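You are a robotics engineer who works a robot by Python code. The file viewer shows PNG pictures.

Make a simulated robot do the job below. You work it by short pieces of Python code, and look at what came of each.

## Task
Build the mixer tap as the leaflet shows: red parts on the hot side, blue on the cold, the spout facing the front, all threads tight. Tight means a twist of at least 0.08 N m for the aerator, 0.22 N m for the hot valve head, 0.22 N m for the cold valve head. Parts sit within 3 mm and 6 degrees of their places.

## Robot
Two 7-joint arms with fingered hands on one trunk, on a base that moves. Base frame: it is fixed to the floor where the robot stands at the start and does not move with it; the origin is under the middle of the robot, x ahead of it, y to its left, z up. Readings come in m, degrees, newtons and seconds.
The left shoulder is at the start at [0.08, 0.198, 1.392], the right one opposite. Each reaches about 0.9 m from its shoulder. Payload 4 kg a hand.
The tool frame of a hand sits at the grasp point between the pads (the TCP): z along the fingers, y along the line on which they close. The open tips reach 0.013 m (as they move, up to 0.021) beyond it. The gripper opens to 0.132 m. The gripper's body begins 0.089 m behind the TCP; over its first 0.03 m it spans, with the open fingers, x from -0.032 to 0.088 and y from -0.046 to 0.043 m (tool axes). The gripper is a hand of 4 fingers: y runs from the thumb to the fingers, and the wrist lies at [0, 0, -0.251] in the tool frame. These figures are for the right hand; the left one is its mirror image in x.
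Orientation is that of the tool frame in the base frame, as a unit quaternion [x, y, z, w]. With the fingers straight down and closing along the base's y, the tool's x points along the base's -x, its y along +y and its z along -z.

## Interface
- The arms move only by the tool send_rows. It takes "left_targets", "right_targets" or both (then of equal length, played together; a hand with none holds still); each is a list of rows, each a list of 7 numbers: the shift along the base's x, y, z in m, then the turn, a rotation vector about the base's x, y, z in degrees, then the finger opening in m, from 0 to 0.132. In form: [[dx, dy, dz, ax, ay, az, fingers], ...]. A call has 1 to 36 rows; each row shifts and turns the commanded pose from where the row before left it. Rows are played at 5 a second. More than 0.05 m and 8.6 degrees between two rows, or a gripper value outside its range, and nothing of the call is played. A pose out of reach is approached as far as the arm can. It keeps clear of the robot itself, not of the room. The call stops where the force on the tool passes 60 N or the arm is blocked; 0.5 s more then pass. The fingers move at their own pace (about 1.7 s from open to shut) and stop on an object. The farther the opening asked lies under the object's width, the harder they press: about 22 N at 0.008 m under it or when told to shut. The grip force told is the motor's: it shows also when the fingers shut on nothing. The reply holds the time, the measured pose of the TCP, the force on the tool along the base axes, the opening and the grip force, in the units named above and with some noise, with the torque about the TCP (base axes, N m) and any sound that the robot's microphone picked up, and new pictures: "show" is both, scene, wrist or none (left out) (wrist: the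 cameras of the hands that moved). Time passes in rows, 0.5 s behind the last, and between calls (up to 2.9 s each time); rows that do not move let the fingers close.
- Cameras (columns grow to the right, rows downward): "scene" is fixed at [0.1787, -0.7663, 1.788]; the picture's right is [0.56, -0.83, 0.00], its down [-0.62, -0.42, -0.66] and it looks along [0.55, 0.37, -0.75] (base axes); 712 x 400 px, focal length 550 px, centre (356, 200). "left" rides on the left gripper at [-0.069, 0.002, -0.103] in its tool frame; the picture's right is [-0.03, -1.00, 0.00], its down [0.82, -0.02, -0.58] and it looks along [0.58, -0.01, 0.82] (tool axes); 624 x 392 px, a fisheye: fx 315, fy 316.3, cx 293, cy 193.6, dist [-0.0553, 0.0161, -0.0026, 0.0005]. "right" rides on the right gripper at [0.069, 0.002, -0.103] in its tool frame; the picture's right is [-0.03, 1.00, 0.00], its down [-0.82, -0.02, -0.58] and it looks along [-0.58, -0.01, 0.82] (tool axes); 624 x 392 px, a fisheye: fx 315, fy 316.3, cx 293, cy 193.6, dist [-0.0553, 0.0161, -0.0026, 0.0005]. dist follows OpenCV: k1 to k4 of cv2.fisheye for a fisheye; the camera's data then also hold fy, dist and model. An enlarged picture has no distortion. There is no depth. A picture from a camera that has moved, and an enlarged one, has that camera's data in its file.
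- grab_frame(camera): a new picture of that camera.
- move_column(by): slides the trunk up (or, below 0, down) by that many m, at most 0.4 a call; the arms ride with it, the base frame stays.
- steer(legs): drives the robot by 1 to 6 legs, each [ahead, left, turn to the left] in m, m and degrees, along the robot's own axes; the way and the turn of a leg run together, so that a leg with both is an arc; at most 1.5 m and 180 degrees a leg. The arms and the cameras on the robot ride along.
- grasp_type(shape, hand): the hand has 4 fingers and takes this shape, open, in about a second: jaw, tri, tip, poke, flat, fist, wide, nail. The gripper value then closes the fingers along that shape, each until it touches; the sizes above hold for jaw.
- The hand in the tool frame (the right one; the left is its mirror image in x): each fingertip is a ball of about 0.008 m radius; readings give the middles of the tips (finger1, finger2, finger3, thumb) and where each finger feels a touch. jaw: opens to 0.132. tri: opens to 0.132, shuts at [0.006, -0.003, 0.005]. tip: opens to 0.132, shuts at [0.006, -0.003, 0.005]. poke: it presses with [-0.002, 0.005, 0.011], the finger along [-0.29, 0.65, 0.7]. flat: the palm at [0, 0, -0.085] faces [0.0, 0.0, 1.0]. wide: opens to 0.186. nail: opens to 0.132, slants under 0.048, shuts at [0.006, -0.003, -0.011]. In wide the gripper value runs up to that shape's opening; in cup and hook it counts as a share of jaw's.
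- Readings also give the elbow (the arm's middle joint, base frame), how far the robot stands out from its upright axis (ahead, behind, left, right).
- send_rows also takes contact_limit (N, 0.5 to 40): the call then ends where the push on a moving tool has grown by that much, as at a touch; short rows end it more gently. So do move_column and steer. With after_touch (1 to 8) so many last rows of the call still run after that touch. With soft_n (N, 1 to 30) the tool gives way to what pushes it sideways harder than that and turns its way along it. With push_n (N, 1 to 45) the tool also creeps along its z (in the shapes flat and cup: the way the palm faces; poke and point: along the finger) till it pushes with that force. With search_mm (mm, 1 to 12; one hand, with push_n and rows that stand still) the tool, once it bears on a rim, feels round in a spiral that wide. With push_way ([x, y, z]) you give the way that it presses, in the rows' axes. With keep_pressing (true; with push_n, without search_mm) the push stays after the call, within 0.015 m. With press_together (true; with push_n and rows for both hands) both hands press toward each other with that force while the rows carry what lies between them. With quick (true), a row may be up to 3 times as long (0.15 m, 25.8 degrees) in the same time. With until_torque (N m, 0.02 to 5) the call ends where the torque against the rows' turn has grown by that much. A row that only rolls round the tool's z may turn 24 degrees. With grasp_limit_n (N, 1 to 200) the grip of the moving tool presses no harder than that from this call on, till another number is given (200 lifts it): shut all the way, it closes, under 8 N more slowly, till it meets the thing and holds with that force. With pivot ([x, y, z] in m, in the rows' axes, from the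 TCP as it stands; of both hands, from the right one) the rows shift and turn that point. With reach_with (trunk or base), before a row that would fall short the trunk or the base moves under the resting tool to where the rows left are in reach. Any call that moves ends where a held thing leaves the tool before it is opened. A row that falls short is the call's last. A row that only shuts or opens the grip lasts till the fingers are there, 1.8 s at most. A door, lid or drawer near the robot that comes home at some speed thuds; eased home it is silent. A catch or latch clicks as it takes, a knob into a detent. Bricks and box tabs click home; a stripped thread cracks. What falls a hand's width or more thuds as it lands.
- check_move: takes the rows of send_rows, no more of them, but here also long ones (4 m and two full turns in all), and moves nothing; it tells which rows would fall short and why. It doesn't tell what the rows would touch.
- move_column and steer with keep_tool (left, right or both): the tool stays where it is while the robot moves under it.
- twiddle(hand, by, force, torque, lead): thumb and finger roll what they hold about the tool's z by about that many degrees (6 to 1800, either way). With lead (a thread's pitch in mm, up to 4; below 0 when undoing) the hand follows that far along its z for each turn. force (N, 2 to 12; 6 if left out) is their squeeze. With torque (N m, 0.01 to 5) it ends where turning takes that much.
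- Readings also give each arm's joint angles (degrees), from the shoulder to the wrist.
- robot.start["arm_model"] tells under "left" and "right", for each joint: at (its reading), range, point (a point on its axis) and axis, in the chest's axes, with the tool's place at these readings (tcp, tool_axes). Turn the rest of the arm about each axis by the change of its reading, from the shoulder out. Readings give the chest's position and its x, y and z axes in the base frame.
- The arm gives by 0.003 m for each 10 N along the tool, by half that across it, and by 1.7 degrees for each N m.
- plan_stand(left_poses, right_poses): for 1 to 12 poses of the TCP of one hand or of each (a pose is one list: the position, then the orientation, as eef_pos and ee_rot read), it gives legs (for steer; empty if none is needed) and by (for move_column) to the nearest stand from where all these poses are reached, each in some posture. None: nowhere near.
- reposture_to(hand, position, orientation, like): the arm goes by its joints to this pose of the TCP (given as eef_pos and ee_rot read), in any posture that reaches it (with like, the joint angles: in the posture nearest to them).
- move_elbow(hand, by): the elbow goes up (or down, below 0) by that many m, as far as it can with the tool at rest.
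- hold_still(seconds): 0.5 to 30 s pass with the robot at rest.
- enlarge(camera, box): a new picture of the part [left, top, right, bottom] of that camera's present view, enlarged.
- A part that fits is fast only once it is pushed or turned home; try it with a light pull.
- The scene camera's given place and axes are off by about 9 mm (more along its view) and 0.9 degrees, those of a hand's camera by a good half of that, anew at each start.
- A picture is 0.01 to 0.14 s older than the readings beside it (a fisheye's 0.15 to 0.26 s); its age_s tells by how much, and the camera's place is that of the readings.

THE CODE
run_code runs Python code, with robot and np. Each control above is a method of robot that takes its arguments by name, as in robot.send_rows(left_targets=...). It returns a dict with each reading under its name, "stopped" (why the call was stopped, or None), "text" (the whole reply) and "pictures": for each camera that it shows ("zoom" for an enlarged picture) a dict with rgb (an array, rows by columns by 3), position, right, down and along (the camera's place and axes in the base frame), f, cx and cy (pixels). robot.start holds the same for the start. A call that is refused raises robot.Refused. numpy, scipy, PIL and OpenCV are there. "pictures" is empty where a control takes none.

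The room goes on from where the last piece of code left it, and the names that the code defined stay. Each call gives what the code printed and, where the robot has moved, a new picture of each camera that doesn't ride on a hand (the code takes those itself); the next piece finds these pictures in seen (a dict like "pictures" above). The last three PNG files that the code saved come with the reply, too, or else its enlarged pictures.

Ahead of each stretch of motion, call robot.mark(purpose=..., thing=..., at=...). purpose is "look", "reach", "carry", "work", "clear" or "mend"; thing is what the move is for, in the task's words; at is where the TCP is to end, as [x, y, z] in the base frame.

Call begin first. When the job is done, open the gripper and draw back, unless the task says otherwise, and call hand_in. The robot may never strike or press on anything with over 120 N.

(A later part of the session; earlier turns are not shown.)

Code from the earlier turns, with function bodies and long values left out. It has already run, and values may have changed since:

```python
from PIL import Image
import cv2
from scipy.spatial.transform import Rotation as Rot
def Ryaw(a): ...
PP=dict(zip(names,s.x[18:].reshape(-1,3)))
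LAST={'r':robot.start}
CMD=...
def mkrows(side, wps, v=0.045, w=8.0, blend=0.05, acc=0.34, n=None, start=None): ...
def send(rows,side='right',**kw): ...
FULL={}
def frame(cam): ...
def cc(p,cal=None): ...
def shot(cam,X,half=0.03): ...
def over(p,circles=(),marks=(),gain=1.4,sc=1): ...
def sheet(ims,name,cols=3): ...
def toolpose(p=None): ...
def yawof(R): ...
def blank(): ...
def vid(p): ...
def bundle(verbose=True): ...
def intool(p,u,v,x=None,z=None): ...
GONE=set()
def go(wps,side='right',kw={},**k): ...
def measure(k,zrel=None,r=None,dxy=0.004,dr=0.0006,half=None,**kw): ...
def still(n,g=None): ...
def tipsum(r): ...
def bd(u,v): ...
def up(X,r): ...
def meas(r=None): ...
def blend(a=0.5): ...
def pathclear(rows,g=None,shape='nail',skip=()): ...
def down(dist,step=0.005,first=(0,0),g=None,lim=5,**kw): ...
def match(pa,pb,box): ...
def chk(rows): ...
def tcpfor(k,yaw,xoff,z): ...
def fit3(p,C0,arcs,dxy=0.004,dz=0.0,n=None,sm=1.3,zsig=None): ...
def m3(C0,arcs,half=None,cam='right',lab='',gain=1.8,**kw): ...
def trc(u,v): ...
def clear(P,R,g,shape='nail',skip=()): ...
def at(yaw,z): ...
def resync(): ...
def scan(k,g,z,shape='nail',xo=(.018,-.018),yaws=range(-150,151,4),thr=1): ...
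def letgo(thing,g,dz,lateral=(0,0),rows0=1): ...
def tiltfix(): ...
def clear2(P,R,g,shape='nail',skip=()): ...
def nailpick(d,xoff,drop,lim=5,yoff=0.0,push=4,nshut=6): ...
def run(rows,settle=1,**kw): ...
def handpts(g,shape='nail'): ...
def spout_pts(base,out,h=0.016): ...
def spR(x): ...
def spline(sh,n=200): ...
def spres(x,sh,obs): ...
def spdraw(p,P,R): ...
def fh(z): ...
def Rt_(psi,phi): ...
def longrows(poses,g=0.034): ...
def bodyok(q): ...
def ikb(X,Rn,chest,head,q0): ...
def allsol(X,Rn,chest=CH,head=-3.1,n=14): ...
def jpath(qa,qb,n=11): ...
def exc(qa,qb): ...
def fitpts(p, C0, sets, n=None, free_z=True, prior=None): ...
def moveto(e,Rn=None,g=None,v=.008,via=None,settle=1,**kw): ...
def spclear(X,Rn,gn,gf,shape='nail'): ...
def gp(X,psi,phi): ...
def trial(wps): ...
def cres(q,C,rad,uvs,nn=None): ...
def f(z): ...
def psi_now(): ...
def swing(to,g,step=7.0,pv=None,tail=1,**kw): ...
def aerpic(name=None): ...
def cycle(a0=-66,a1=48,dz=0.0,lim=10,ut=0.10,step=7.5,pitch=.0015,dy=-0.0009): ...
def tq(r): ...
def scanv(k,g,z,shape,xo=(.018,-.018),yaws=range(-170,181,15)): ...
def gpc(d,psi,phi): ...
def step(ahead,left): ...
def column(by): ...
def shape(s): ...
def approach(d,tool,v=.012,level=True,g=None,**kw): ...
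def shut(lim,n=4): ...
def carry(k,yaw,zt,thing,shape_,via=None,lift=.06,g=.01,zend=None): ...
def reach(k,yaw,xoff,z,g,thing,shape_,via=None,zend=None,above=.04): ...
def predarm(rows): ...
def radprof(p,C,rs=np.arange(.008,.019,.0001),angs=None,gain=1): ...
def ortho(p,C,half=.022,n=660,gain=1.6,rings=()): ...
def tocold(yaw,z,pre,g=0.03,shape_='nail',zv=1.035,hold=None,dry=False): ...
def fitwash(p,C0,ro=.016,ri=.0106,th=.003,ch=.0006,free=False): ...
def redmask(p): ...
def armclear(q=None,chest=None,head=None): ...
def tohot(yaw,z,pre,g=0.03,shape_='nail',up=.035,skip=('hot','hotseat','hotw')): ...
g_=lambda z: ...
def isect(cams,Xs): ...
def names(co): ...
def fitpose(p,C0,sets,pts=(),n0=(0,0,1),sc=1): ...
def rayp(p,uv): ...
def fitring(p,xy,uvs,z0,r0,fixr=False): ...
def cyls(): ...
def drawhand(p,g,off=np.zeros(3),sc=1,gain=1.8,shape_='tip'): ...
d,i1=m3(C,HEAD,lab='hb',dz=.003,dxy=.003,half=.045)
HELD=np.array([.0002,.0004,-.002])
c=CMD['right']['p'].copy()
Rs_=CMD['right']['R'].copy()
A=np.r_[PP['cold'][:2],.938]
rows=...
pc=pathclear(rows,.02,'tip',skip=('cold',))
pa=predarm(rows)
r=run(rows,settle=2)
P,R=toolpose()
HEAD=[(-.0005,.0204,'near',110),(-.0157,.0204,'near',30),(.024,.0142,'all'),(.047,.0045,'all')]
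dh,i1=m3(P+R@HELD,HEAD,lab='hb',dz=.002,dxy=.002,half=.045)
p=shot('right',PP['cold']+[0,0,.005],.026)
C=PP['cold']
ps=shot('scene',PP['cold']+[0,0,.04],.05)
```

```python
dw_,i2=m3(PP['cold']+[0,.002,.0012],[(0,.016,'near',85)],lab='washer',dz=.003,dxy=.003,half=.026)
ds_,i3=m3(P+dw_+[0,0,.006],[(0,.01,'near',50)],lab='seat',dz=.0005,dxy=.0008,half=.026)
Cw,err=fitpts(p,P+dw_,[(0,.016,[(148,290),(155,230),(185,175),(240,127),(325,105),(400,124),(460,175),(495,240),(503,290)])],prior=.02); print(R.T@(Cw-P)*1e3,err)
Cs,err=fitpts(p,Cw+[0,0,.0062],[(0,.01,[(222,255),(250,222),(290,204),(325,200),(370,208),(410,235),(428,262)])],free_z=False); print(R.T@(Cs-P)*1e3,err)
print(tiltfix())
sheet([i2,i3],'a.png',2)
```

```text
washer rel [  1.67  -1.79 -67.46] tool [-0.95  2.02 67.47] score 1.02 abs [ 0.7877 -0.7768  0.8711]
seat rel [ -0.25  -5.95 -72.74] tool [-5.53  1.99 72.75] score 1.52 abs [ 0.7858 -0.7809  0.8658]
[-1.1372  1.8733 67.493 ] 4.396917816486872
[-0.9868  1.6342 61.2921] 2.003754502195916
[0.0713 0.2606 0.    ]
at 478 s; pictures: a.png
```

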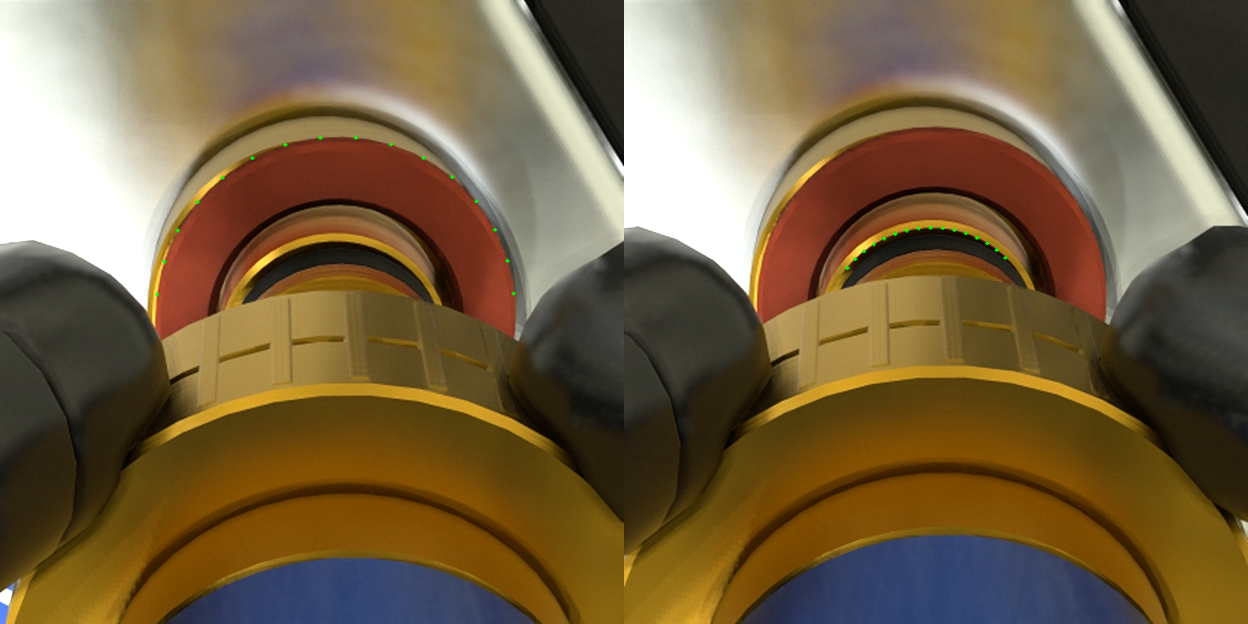

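```python
e=R@np.array([-.001,.0011,.052]); e[2]=-.026; print(e)
r=moveto(e,via=[e[0],e[1],-.008],v=.008,settle=2)
P,R=toolpose()
dw_,i2=m3(P+R@[0.0003,.0005,.0405],[(0,.016,'near',60)],lab='washer',dz=.001,dxy=.002,half=.026)
p=shot('right',P+R@[0,0,.03],.03)
frame('scene'); ps=shot('scene',PP['cold']+[0,0,.02],.035)
sheet([i2,over(p,circles=[(P+R@[.0003,.0005,.0405],.016),(P+R@[.0003,.0005,.0137],.0204),(P+R@[.0003,.0005,-.0015],.0204)],gain=1.8),over(ps,gain=1.6)[:,50:674]],'a.png',3)
```

```text
[ 0.0008 -0.0014 -0.026 ]
t 479.5 stop None pos [0.7843, -0.7805, 0.9133] cmd [ 0.7863 -0.7784  0.9122] dR [-0.01 -0.41  0.19] F [0.3, -0.4, -1.2] T [0.0, 0.01, 0.03] w 0.019 gf 10.4
  > right joints allow a turn about the tool's z of: [150.0, -200.0]
washer rel [  1.08   0.62 -41.56] tool [ 0.96  0.56 41.56] score 1.04 abs [ 0.7875 -0.7782  0.8714]
at 480 s; pictures: scene, a.png
```

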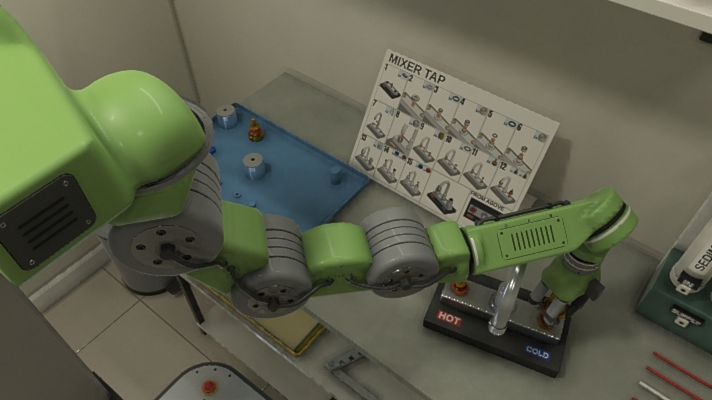

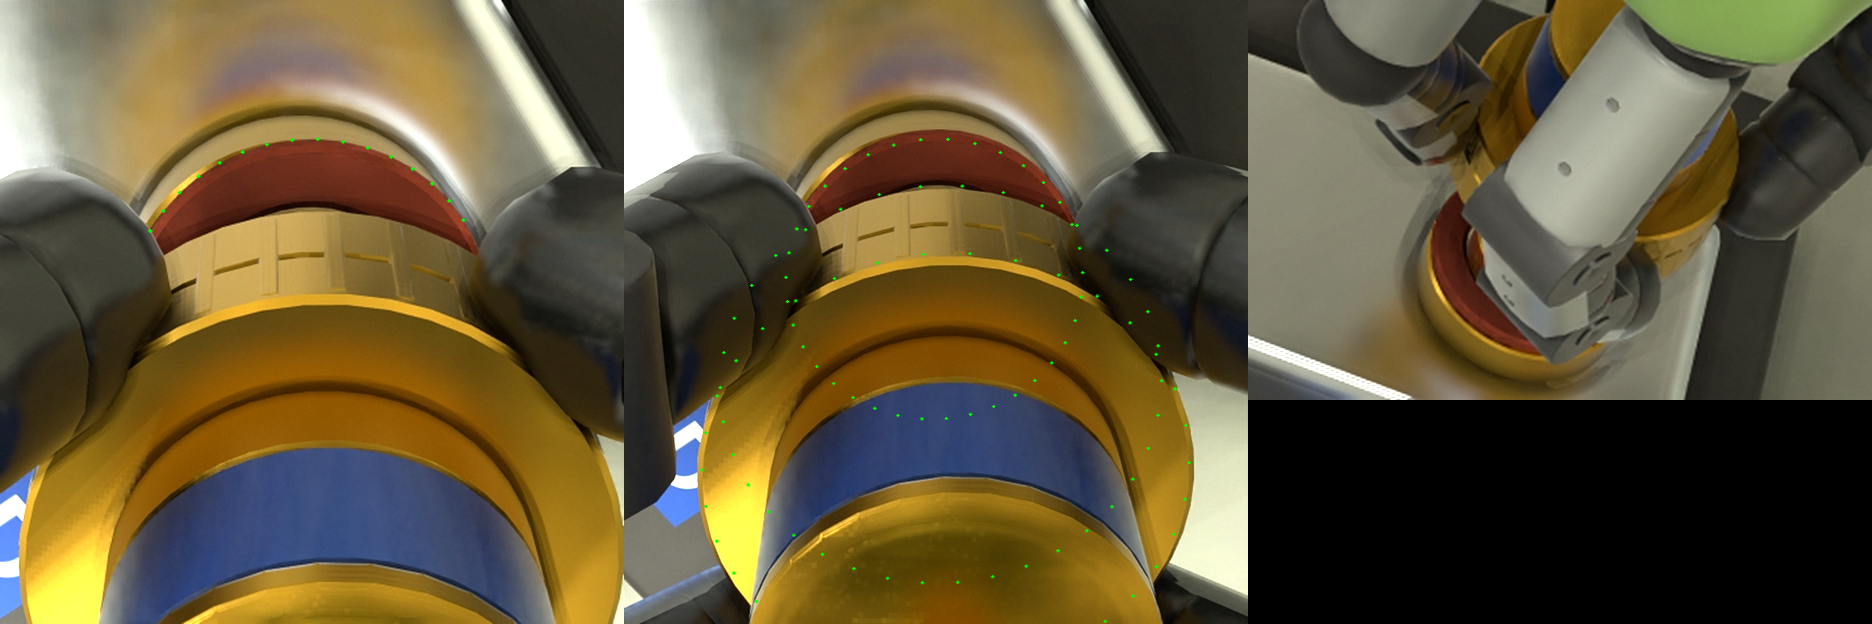

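```python
e=R@np.array([.0007,-.0002,0]); z0=meas()[2]
r=down(0.034,step=.004,first=e[:2],lim=3,soft_n=1.5); tipsum(r); print('travel',z0-meas()[2],meas(),armclear())
P,R=toolpose(); p=shot('right',P+R@[0,0,.0],.045)
frame('scene'); ps=shot('scene',PP['cold']+[0,0,.015],.035)
sheet([over(p,gain=1.8),over(ps,gain=1.6,sc=1.5)],'a.png',2)
```

```text
t 482.1 stop stopped in row 10 (right hand): the force on the tool changed by as much as was asked; the commanded pose now lies on the row's line, as far along as the tool got pos [0.7862, -0.7786, 0.8817] cmd [ 0.7864 -0.7777  0.8782] dR [-0.01 -0.41  0.19] F [-1.4, 0.4, 0.1] T [0.01, -0.01, 0.01] w 0.0187 gf 10.0
  > right joints allow a turn about the tool's z of: [160.0, -190.0]
  > stopped in row 10 (right hand): the force on the tool changed by as much as was asked; the commanded pose now lies on the row's line, as far along as the tool got
tips [[0.0173, 0.0178, 0.0045], [-0.0182, 0.0174, 0.0045], [-0.0179, -0.0157, 0.0049], [0.0197, -0.0169, 0.0046]] [('right_touch', [[0.0154, 0.0137, 0.0048], [-0.0145, 0.0127, 0.0047], [-0.0152, -0.0122, 0.0052], [0.0149, -0.0133, 0.005]])]
travel 0.03142629832107313 [ 0.7865 -0.7786  0.8817] 19
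at 482 s; pictures: scene
```

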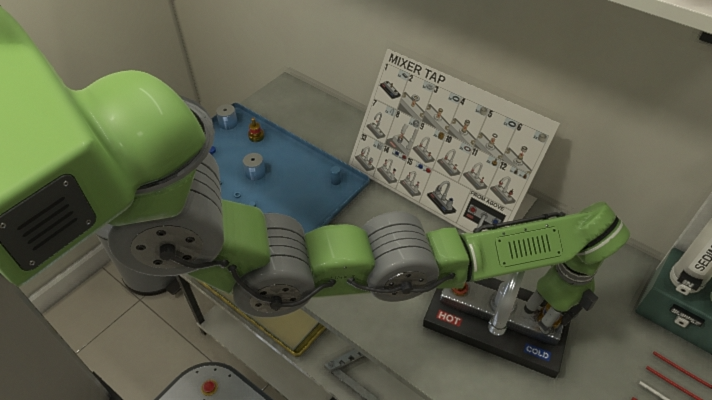

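```python
robot.mark(purpose='work',thing='cold (blue) valve head',at=[float(x) for x in meas()-[0,0,.003]])
CMD['right']['p']=meas()
def roll(a,g,steps): return [[0,0,0,0,0,float(a*s/sum(steps)),g] for s in steps]
r=send(still(1,0.)+roll(-35,0.,[1,1.5,1.5,1])+still(1,0.),push_n=3,until_torque=.15); tipsum(r); frame('right'); frame('scene'); print(yawof(toolpose()[1]),meas())
P,R=toolpose(); ps=shot('scene',np.array([.775,-.735,.91]),.05); p=shot('right',np.array([.7714,-.70,.92]),.05)
sheet([over(ps,gain=1.6,sc=1.5),over(FULL['right'],gain=1.6,sc=1.3)],'b.png',2)
```

```text
t 483.5 stop None pos [0.7861, -0.7782, 0.8814] cmd [ 0.7865 -0.7786  0.8817] dR [ 0.03 -0.11  0.13] F [-1.9, 0.0, 0.8] T [0.03, 0.01, 0.01] w 0.0187 gf 9.9
  > right joints allow a turn about the tool's z of: [120.0, -230.0]
tips [[0.0173, 0.0178, 0.0045], [-0.0182, 0.0174, 0.0045], [-0.0179, -0.0157, 0.0049], [0.0197, -0.0169, 0.0046]] [('right_touch', [[0.0141, 0.0136, 0.0051], [-0.0149, 0.0138, 0.0046], [-0.0154, -0.012, 0.0056], [0.0155, -0.0129, 0.0047]])]
-150.0631090640332 [ 0.7862 -0.7787  0.8812]
at 484 s; pictures: scene
```

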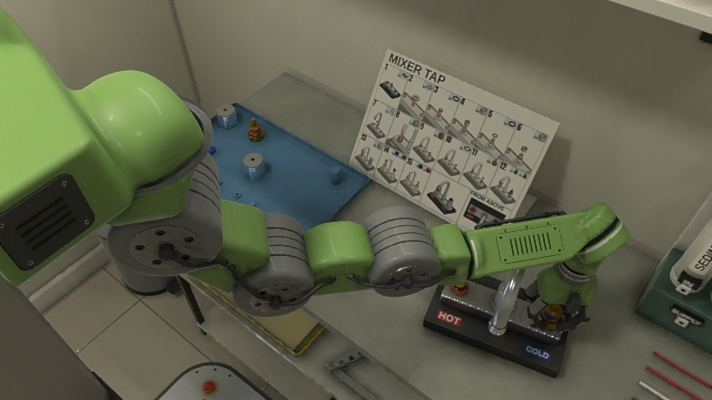

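```python
def sheet(ims,name,cols=3):
    rows_=[ims[i:i+cols] for i in range(0,len(ims),cols)]; H_=[max(i.shape[0] for i in r_) for r_ in rows_]; W_=max(sum(i.shape[1] for i in r_) for r_ in rows_)
    o=np.zeros((sum(H_),W_,3),'uint8'); y=0
    for r_,h_ in zip(rows_,H_):
        x=0
        for i in r_: o[y:y+i.shape[0],x:x+i.shape[1]]=i; x+=i.shape[1]
        y+=h_
    if W_>1900: o=cv2.resize(o,None,fx=1900/W_,fy=1900/W_,interpolation=cv2.INTER_AREA)
    Image.fromarray(o).save(name)
sheet([over(ps,gain=1.6,sc=1.5),over(FULL['right'],gain=1.6,sc=1.3)],'b.png',2)
```

```text
at 484 s; pictures: b.png
```

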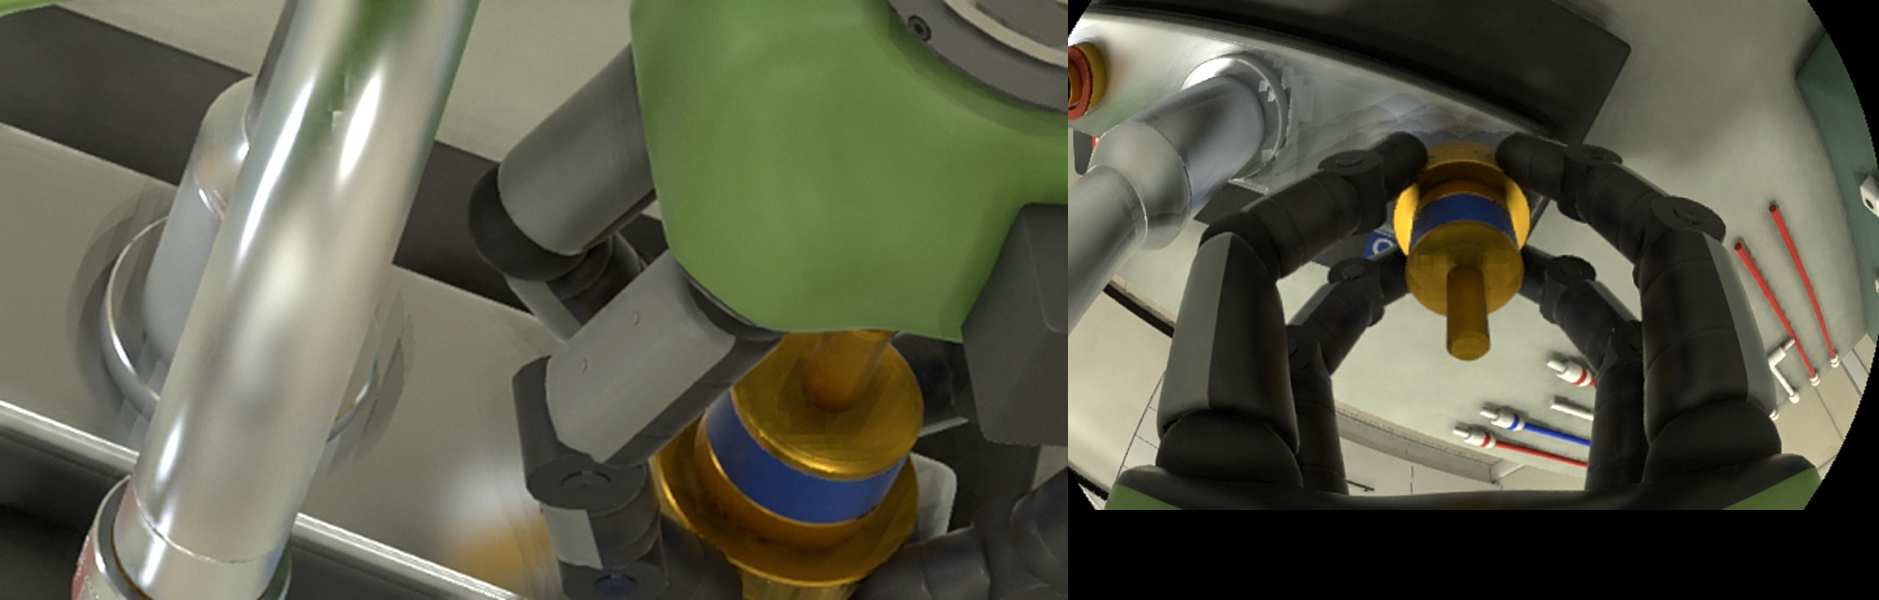

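```python
YAW={'a':-150.}
def prof(a,mx):
    n=2
    while True:
        k=np.arange(1,n+1); s=np.minimum(1,np.minimum(k,n+1-k)*.5)
        if s.sum()*mx>=abs(a): return list(s)
        n+=1
def realyaw():
    a=yawof(Rot.from_quat(LAST['r']['right_ee_rot']).as_matrix()); return a+360*round((YAW['a']-a)/360)
def stroke(to,pre=2,mx=20,tq=.14,shift=(0,0),**kw):
    a=to-YAW['a']; rows=still(pre,0.)+roll(a,0.,prof(a,mx)); rows[0][0]+=float(shift[0]); rows[0][1]+=float(shift[1])
    r=send(rows,push_n=3,until_torque=tq,**kw); YAW['a']=to; frame('right')
    if r['stopped']: YAW['a']=realyaw(); CMD['right']['R']=Ryaw(YAW['a'])
    CMD['right']['p'][2]=meas()[2]; print('   yaw',round(realyaw(),1),'z',meas()[2].round(4),r.get('sounds') or r.get('sound') or ''); return r
def back(to,g=.034):
    a=to-YAW['a']; r=send(still(1,g)+roll(a,g,prof(a,23.5))); YAW['a']=to; return r
r=stroke(-265,pre=0,shift=(-.0003,0))
if not r['stopped']:
    r=back(-112); tipsum(r)
    r=stroke(-265,grasp_limit_n=9); tipsum(r)
P,R=toolpose(); p=shot('right',P,.045); frame('scene'); ps=shot('scene',PP['cold']+[0,0,.015],.035)
sheet([over(p,gain=1.8),over(ps,gain=1.6,sc=1.5)],'a.png',2)
```

```text
t 485.3 stop None pos [0.7857, -0.7777, 0.8808] cmd [ 0.7862 -0.7786  0.8817] dR [-0.08 -0.08  0.11] F [3.1, 2.8, 0.9] T [0.0, -0.01, 0.0] w 0.0188 gf 9.8
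  > right joints allow a turn about the tool's z of: [10.0, -340.0]
   yaw -264.9 z 0.8806 
t 488.8 stop None pos [0.7849, -0.7789, 0.8786] cmd [ 0.7862 -0.7786  0.8806] dR [-0.19 -0.13  0.4 ] F [-0.9, 0.8, 0.6] T [-0.04, -0.02, -0.01] w 0.0341 gf 0.1
  > right joints allow a turn about the tool's z of: [160.0, -190.0]
tips [[0.0178, 0.0249, 0.0056], [-0.0185, 0.0251, 0.0056], [-0.0185, -0.0259, 0.0055], [0.0176, -0.0261, 0.0061]] []
t 493.1 stop None pos [0.785, -0.7762, 0.8773] cmd [ 0.7862 -0.7786  0.8806] dR [-0.01  0.16  0.11] F [4.4, 2.5, 1.6] T [-0.02, -0.01, 0.04] w 0.0201 gf 8.7
  > right joints allow a turn about the tool's z of: [10.0, -340.0]
   yaw -264.9 z 0.8774 
tips [[0.0178, 0.0177, 0.0048], [-0.0179, 0.0158, 0.0044], [-0.0182, -0.016, 0.0039], [0.0183, -0.0169, 0.0047]] [('right_touch', [[0.015, 0.0135, 0.005], [-0.0148, 0.0135, 0.0052], [-0.0152, -0.0136, 0.0036], [0.0145, -0.0142, 0.0049]])]
at 493 s; pictures: scene, a.png
```

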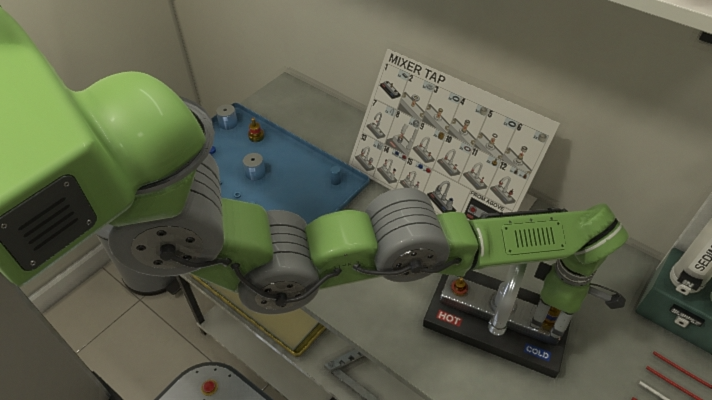

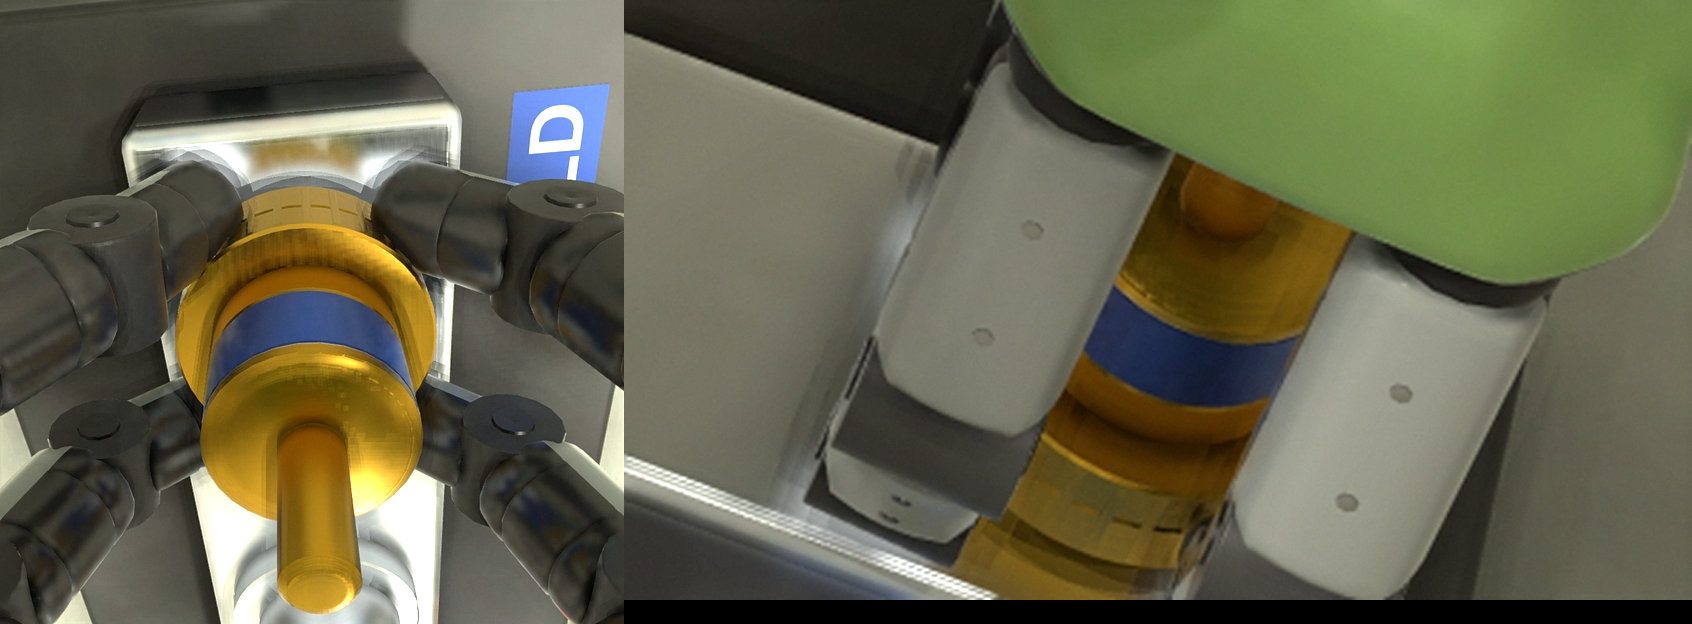

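```python
def back(to,g=.034,dz=0.,shift=(0,0)):
    a=to-YAW['a']; rows=still(1,g)+roll(a,g,prof(a,23.5))
    for w in rows[2:5]: w[0]+=float(shift[0])/3; w[1]+=float(shift[1])/3; w[2]+=float(dz)/3
    r=send(rows); YAW['a']=to; return r
def headz():
    P,R=toolpose(); d_,im=m3(P+R@[0,0,-.003],HEAD,lab='head',dz=.004,dxy=.003,half=.045); return d_,im
SS=[ps]
dh,i0=headz()
r=back(-112,dz=.003,shift=(.0003,.0003)); frame('right'); dh,i1=headz()
r=stroke(-265); dh,i2=headz()
frame('scene'); SS.append(shot('scene',PP['cold']+[0,0,.015],.035))
sheet([i1,i2]+[over(x,gain=1.6,sc=1.5)[:,300:900] for x in SS[-2:]],'a.png',2)
```

```text
head rel [ 0.09 -0.77  7.51] tool [ 0.77 -0.02 -7.51] score 0.8 abs [ 0.7868 -0.779   0.8851]
t 497.1 stop None pos [0.7851, -0.7791, 0.8792] cmd [ 0.7865 -0.7783  0.8804] dR [-0.19 -0.13  0.49] F [-0.2, 0.1, -0.3] T [-0.02, -0.01, 0.0] w 0.0342 gf 0.1
  > right joints allow a turn about the tool's z of: [160.0, -190.0]
head rel [1.16 0.3  5.75] tool [ 0.7   0.98 -5.75] score 0.87 abs [ 0.7871 -0.7785  0.8843]
t 500.9 stop None pos [0.7863, -0.7789, 0.8765] cmd [ 0.7865 -0.7783  0.8804] dR [0.08 0.08 0.03] F [2.6, 0.6, 1.6] T [-0.04, 0.0, 0.04] w 0.0192 gf 9.4
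  > right joints allow a turn about the tool's z of: [10.0, -340.0]
   yaw -265.0 z 0.8767 
head rel [ 0.17 -0.49  7.46] tool [ 0.5  -0.12 -7.46] score 0.82 abs [ 0.787  -0.7782  0.8843]
at 501 s; pictures: scene, a.png
```

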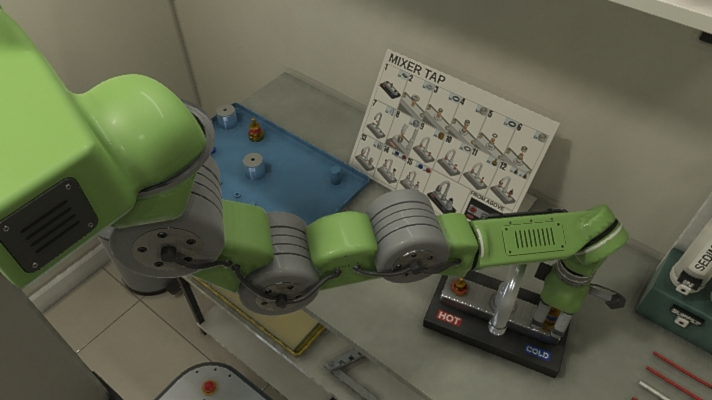

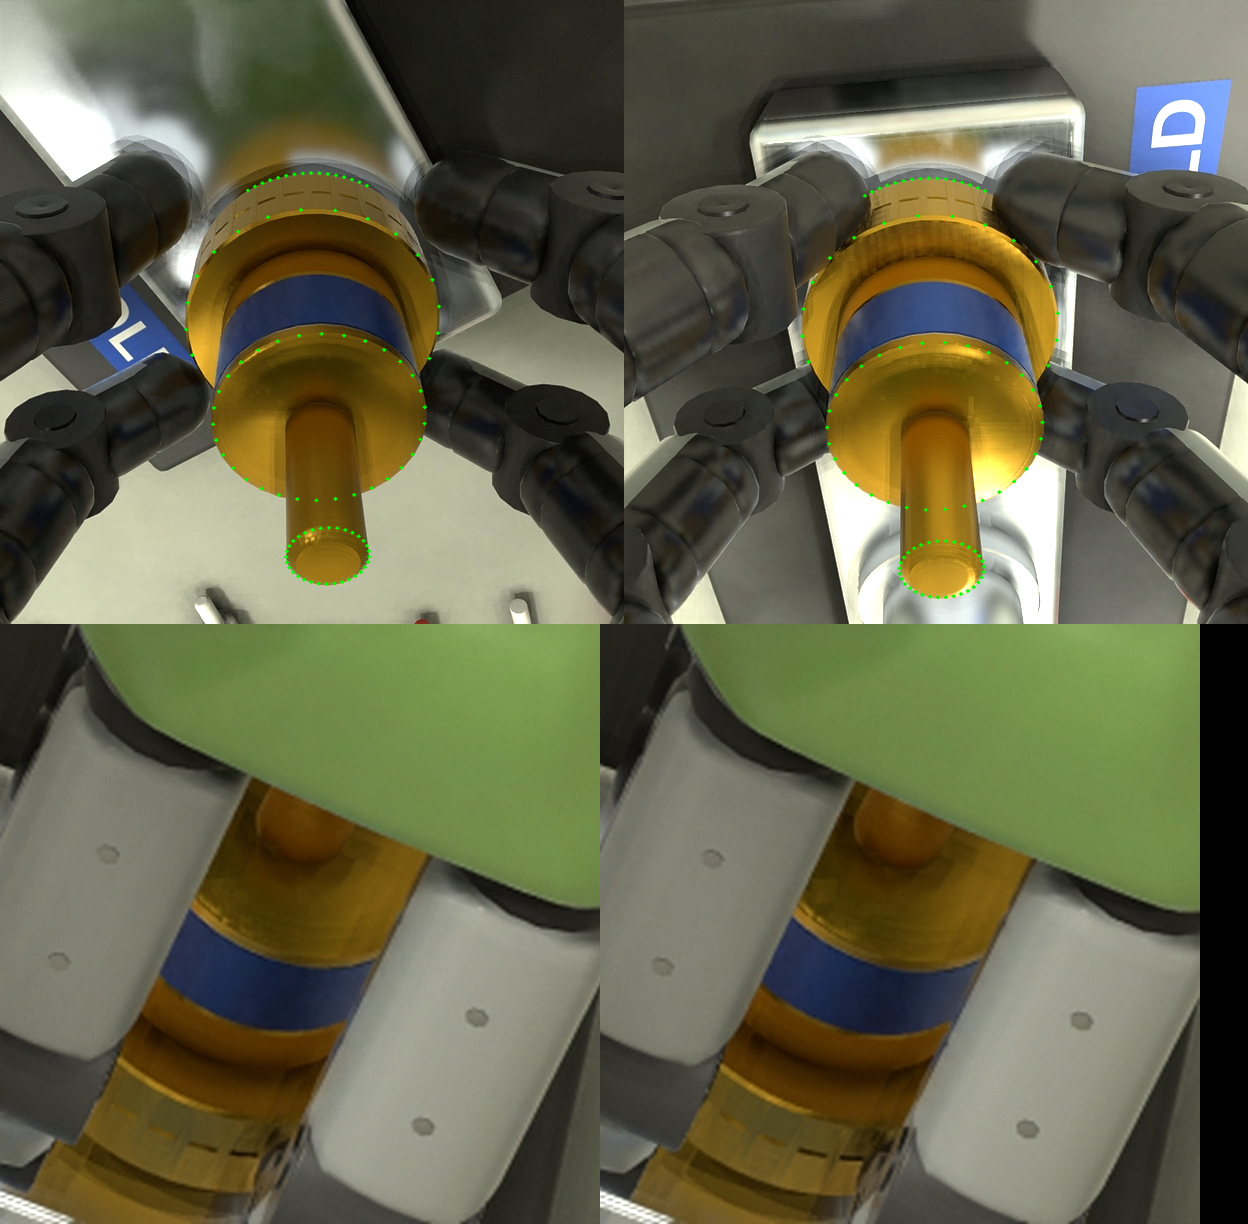

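```python
def stroke(to,pre=2,mx=20,tq=.14,**kw):
    a=to-YAW['a']; rows=still(pre,0.)+roll(a,0.,prof(a,mx))
    for w in rows: w[2]=w[5]/360*.0015
    r=send(rows,until_torque=tq,**kw); YAW['a']=to; frame('right')
    if r['stopped']: YAW['a']=realyaw(); CMD['right']['R']=Ryaw(YAW['a']); CMD['right']['p'][2]=meas()[2]
    print('   yaw',round(realyaw(),1),'z',meas()[2].round(4)); return r
r=back(-112,dz=.005); frame('right'); dh,i1=headz()
r=stroke(-265,mx=18); dh,i2=headz(); tipsum(r)
frame('scene'); SS.append(shot('scene',PP['cold']+[0,0,.015],.035))
sheet([i2]+[over(x,gain=1.6,sc=1.5)[:,300:900] for x in SS[-2:]],'a.png',3)
```

```text
t 504.0 stop None pos [0.7853, -0.7786, 0.8786] cmd [ 0.7865 -0.7783  0.8817] dR [-0.19 -0.13  0.65] F [0.1, 0.2, 0.4] T [0.02, 0.02, 0.0] w 0.0347 gf 0.0
  > right joints allow a turn about the tool's z of: [160.0, -190.0]
head rel [0.75 0.9  4.55] tool [ 1.11  0.38 -4.55] score 0.88 abs [ 0.7864 -0.7765  0.8837]
t 507.3 stop None pos [0.7868, -0.7781, 0.8781] cmd [ 0.7865 -0.7783  0.881 ] dR [0.15 0.17 0.27] F [0.2, 0.7, 0.2] T [-0.01, 0.03, 0.0] w 0.0213 gf 6.2
  > right joints allow a turn about the tool's z of: [10.0, -340.0]
   yaw -264.7 z 0.8784
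head rel [ 0.23 -0.19  4.6 ] tool [ 0.2  -0.21 -4.6 ] score 0.81 abs [ 0.7864 -0.7788  0.8832]
tips [[0.0182, 0.0182, 0.0056], [-0.0179, 0.0185, 0.0055], [-0.018, -0.0167, 0.0043], [0.0189, -0.0179, 0.0048]] [('right_touch', [[0.0153, 0.0125, 0.005], [-0.0146, 0.0148, 0.0047], [-0.0152, -0.014, 0.0053], [0.014, -0.0146, 0.0051]])]
at 507 s; pictures: scene, a.png
```

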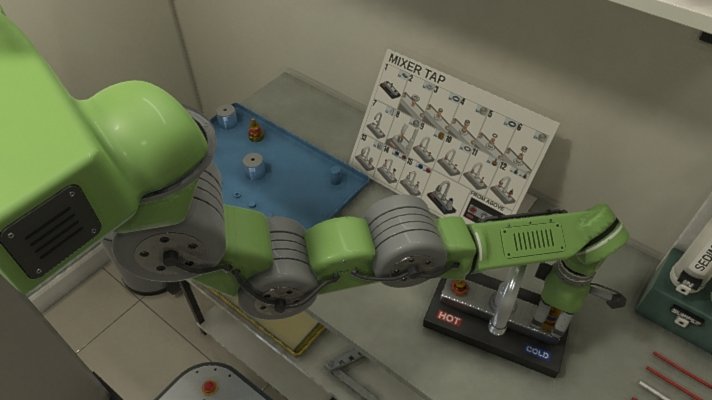

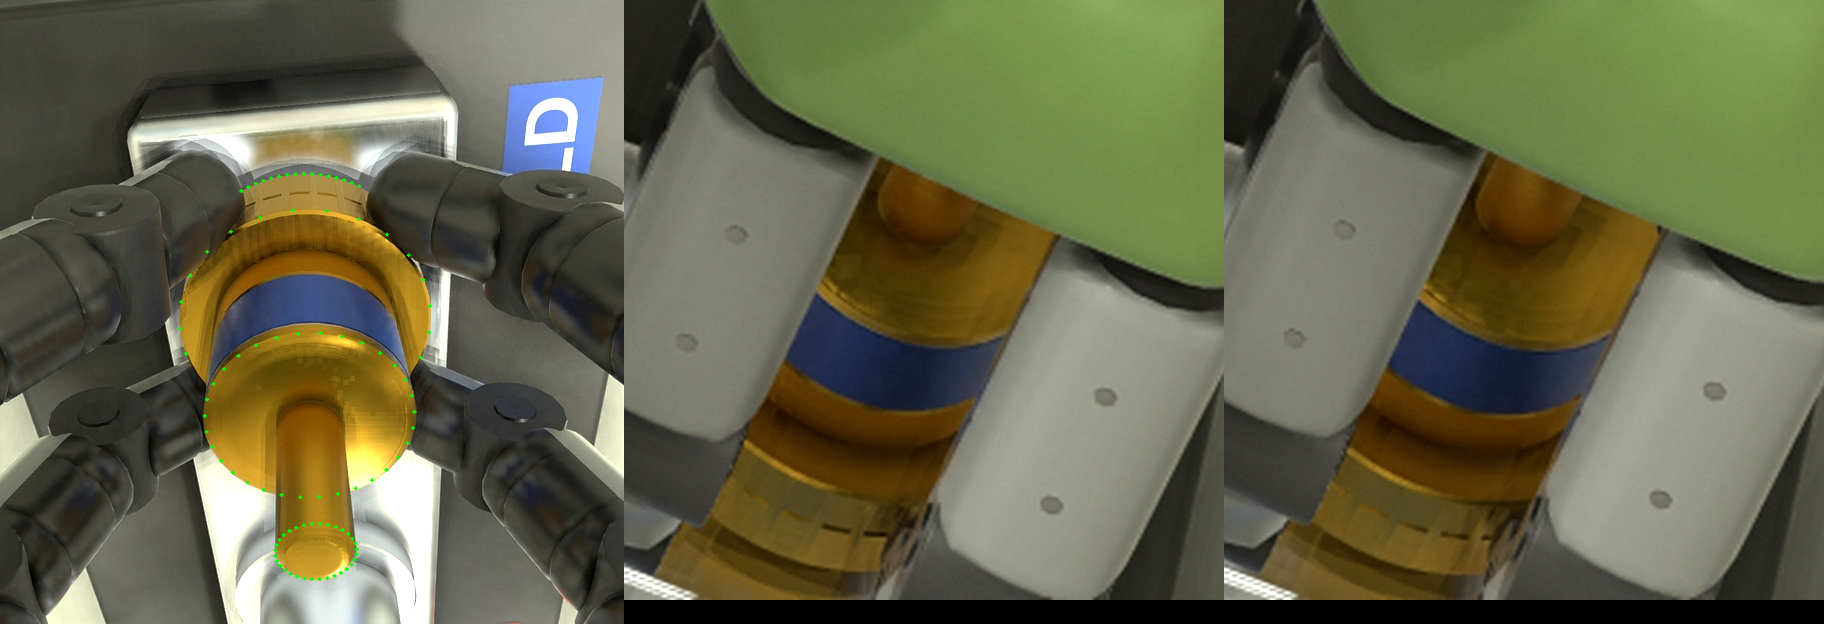

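```python
for i in range(3):
    r=back(-112,dz=.001 if i==0 else 0)
    r=stroke(-265,mx=18); dh,i2=headz()
    frame('scene'); SS.append(shot('scene',PP['cold']+[0,0,.015],.035))
    if r['stopped'] or abs(r['right_torque'][2])>.08: break
tipsum(r)
sheet([i2]+[over(x,gain=1.6,sc=1.5)[:,300:900] for x in SS[-2:]],'a.png',3)
```

```text
t 510.5 stop None pos [0.7852, -0.7793, 0.8802] cmd [ 0.7865 -0.7783  0.882 ] dR [-0.19 -0.13  0.49] F [0.6, -0.5, -0.2] T [-0.03, 0.03, 0.03] w 0.0346 gf 0.0
  > right joints allow a turn about the tool's z of: [160.0, -190.0]
t 513.8 stop None pos [0.7854, -0.7786, 0.8791] cmd [ 0.7865 -0.7783  0.8814] dR [0.15 0.17 0.27] F [1.8, 1.6, 0.5] T [-0.03, 0.01, 0.07] w 0.0206 gf 9.0
  > right joints allow a turn about the tool's z of: [10.0, -340.0]
   yaw -264.7 z 0.8792
head rel [ 0.59 -0.68  2.81] tool [ 0.72 -0.52 -2.81] score 0.81 abs [ 0.788  -0.7783  0.8821]
t 517.0 stop None pos [0.7842, -0.7781, 0.8787] cmd [ 0.7865 -0.7783  0.8814] dR [-0.19 -0.13  0.24] F [0.4, -0.4, -0.6] T [0.02, 0.01, 0.02] w 0.0343 gf 0.0
  > right joints allow a turn about the tool's z of: [160.0, -190.0]
t 520.5 stop None pos [0.7878, -0.7797, 0.8783] cmd [ 0.7865 -0.7783  0.8807] dR [-0.02  0.49  0.11] F [1.6, 2.3, 0.1] T [0.0, -0.06, 0.04] w 0.0189 gf 9.4
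  > right joints allow a turn about the tool's z of: [10.0, -340.0]
   yaw -264.9 z 0.8782
head rel [ 0.04 -0.13  3.44] tool [ 0.12  0.   -3.44] score 0.8 abs [ 0.7864 -0.7788  0.8815]
t 523.5 stop None pos [0.7855, -0.7784, 0.8783] cmd [ 0.7865 -0.7783  0.8807] dR [ 0.03 -0.25  0.65] F [0.0, 0.2, -0.4] T [0.03, -0.01, -0.03] w 0.0335 gf 0.0
  > right joints allow a turn about the tool's z of: [160.0, -190.0]
t 526.8 stop None pos [0.7858, -0.7786, 0.8769] cmd [ 0.7865 -0.7783  0.8801] dR [0.15 0.33 0.27] F [0.9, 2.8, 0.2] T [-0.03, -0.09, 0.06] w 0.0183 gf 8.7
  > right joints allow a turn about the tool's z of: [10.0, -340.0]
   yaw -264.7 z 0.8773
head rel [ 0.19 -0.41  3.56] tool [ 0.42 -0.14 -3.56] score 0.82 abs [ 0.786  -0.7799  0.8813]
tips [[0.0185, 0.0178, 0.0046], [-0.0174, 0.0168, 0.0049], [-0.0179, -0.0168, 0.005], [0.0186, -0.0169, 0.0047]] [('right_touch', [[0.0148, 0.0139, 0.0044], [-0.0142, 0.0136, 0.0042], [-0.0153, -0.0134, 0.0051], [0.0156, -0.0138, 0.0051]])]
at 527 s; pictures: scene, a.png
```

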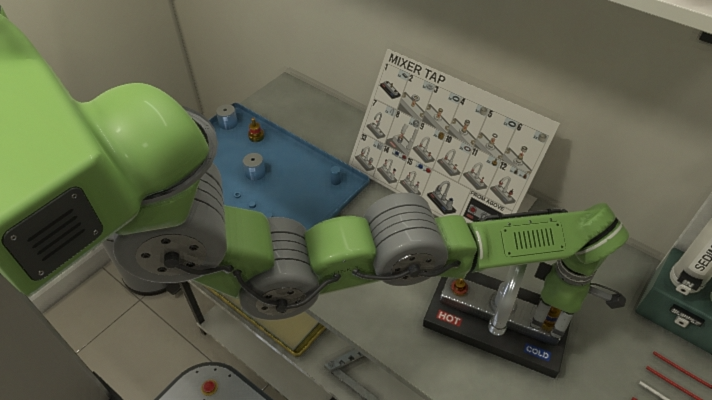

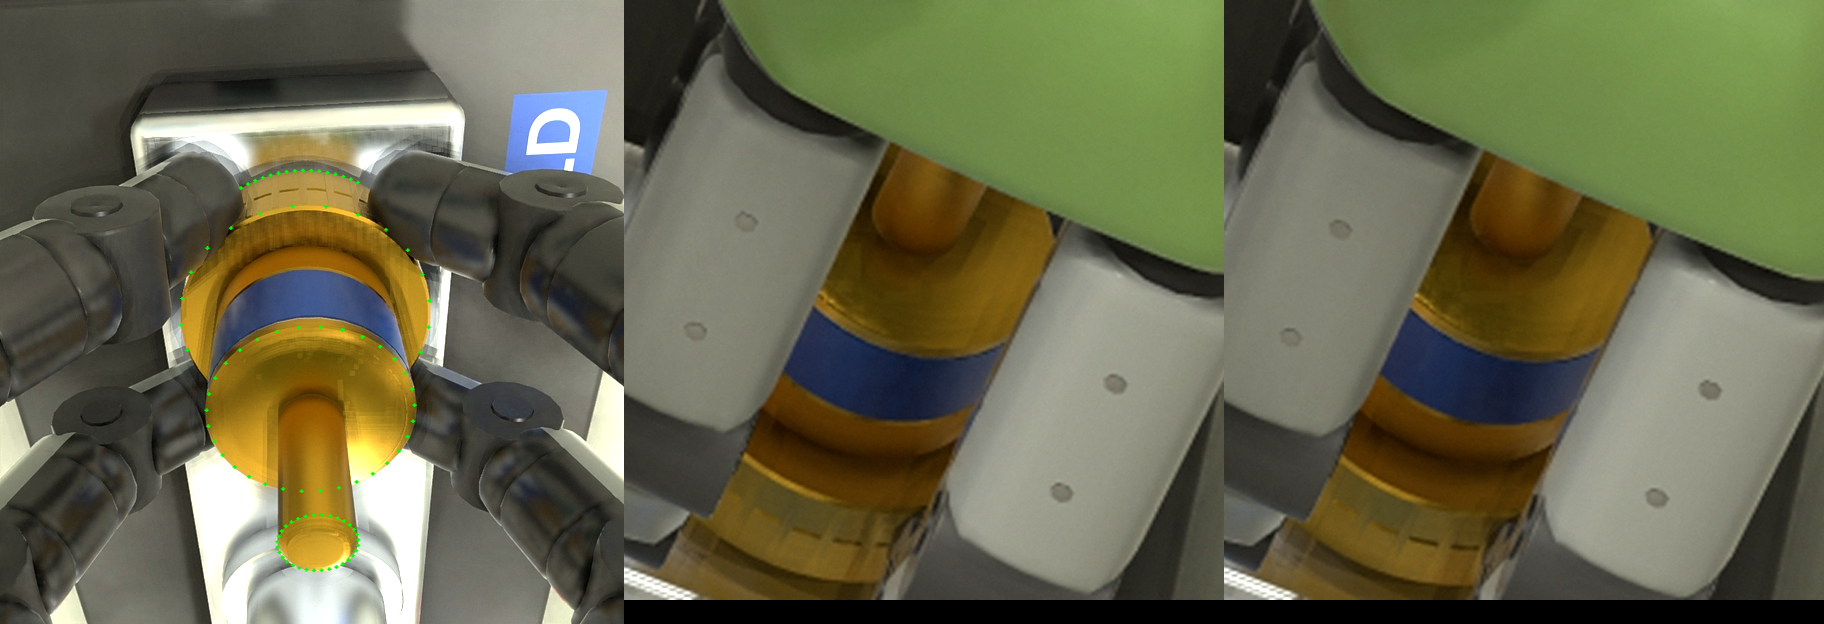

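```python
r=back(-112,dz=.0006)
r=stroke(-265,mx=12); dh,i2=headz()
frame('scene'); SS.append(shot('scene',PP['cold']+[0,0,.015],.035))
tipsum(r)
sheet([i2]+[over(x,gain=1.6,sc=1.5)[:,300:900] for x in SS[-2:]],'a.png',3)
```

```text
t 529.8 stop None pos [0.7865, -0.7782, 0.8789] cmd [ 0.7865 -0.7783  0.8807] dR [-0.35 -0.1   0.56] F [-0.8, -0.3, -0.3] T [-0.02, -0.01, -0.01] w 0.0319 gf 0.1
  > right joints allow a turn about the tool's z of: [160.0, -190.0]
t 532.6 stop stopped in row 9 (right hand): the torque grew by the amount asked; the commanded pose is now the measured one pos [0.7858, -0.7789, 0.8761] cmd [ 0.7865 -0.7783  0.8801] dR [  0.09   0.1  101.68] F [1.0, 2.6, -0.8] T [0.02, 0.01, -0.14] w 0.0188 gf 9.3
  > right joints allow a turn about the tool's z of: [110.0, -240.0]
  > stopped in row 9 (right hand): the torque grew by the amount asked; the commanded pose is now the measured one
   yaw -163.3 z 0.8769
head rel [0.15 0.44 3.15] tool [ 0.26 -0.38 -3.15] score 0.81 abs [ 0.7871 -0.7774  0.8808]
tips [[0.0174, 0.0172, 0.0059], [-0.018, 0.0172, 0.0043], [-0.0176, -0.0177, 0.0048], [0.0202, -0.0149, 0.0056]] [('right_touch', [[0.0149, 0.0133, 0.0049], [-0.0146, 0.0123, 0.0038], [-0.0151, -0.0126, 0.0049], [0.0161, -0.0127, 0.005]])]
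at 533 s; pictures: scene, a.png
```

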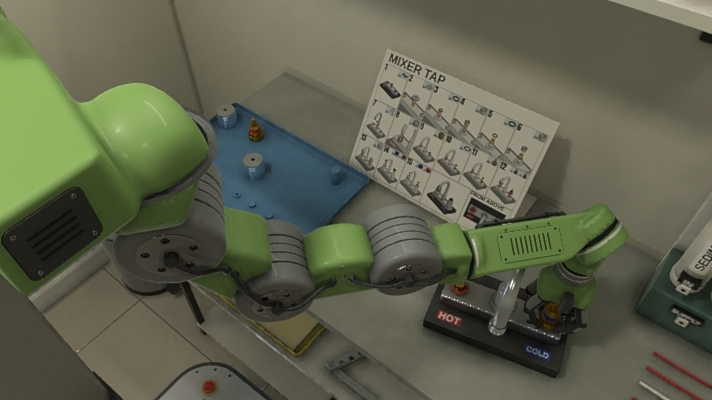

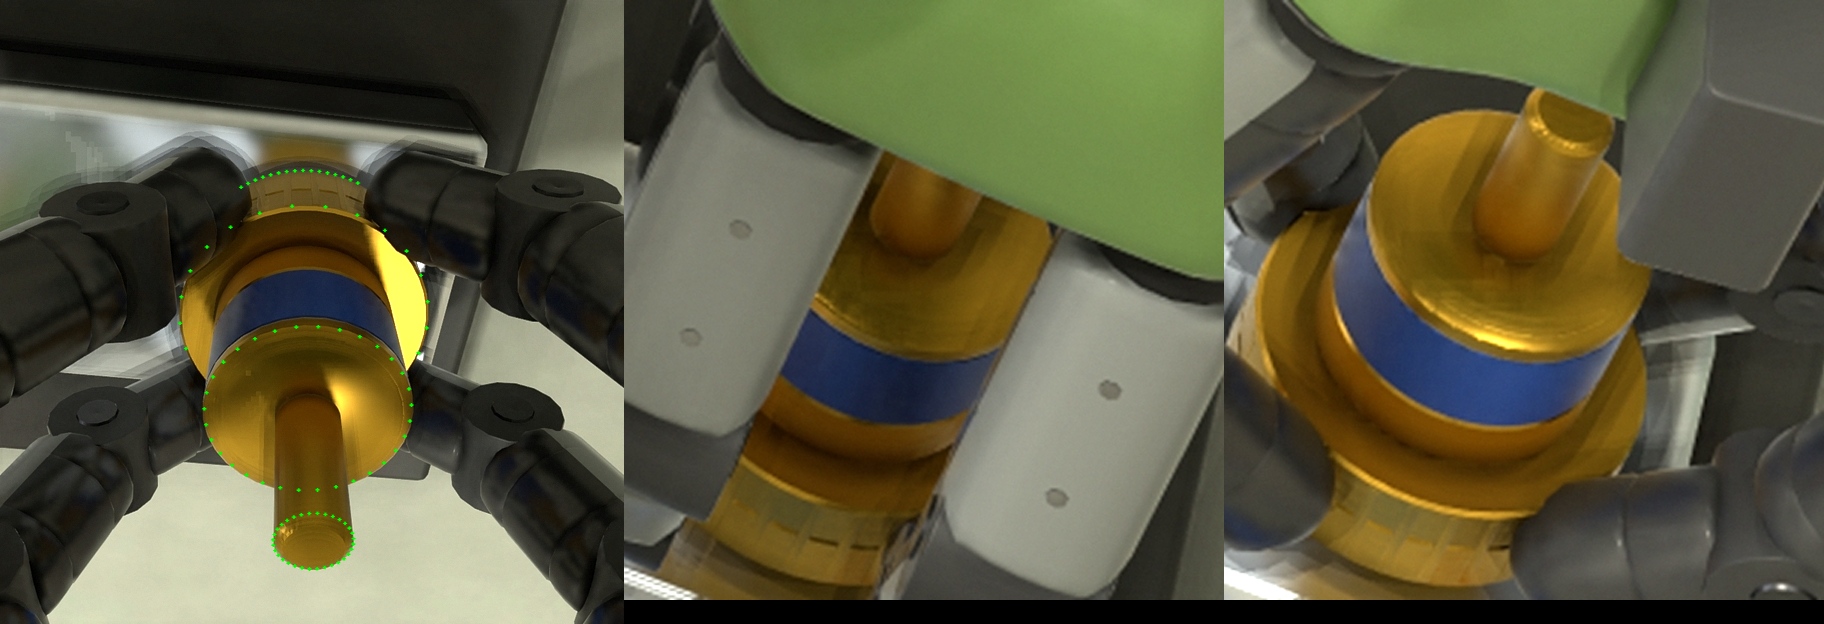

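```python
def nudge(a,n=2,ns=3,**kw):
    r=send(roll(a,0.,[1]*n)+still(ns,0.),**kw); YAW['a']+=a; frame('right')
    ln=[l for l in r['text'].split('\n') if 'mean' in l or 'sound' in l or 'crack' in l]; print('   yaw',round(realyaw(),1),'Tz',r['right_torque'][2],ln,r['right_fingertips']); return r
r=nudge(-5,grasp_limit_n=18)
if r['right_torque'][2]<.15: r=nudge(-5)
P,R=toolpose(); p=shot('right',P+R@[.02,0,.004],.02); frame('scene'); SS.append(shot('scene',PP['cold']+[0,0,.015],.035))
sheet([over(p,gain=1.8)]+[over(x,gain=1.6,sc=1.5)[:,300:900] for x in SS[-2:]],'a.png',3)
```

```text
t 533.7 stop None pos [0.786, -0.7787, 0.876] cmd [ 0.7865 -0.7783  0.8769] dR [-0.01  0.11  0.25] F [0.6, 1.9, -0.6] T [0.01, -0.02, 0.23] w 0.0178 gf 17.9
  > right joints allow a turn about the tool's z of: [100.0, -250.0]
   yaw -168.1 Tz 0.23 ['left_mean force: [-0.08, -0.31, 0.05]', 'right_mean force: [0.42, 1.64, 0.13]'] [[0.0186, 0.0164, 0.0052], [-0.0179, 0.0158, 0.0042], [-0.0173, -0.0159, 0.0042], [0.0188, -0.0148, 0.005]]
at 534 s; pictures: scene, a.png
```

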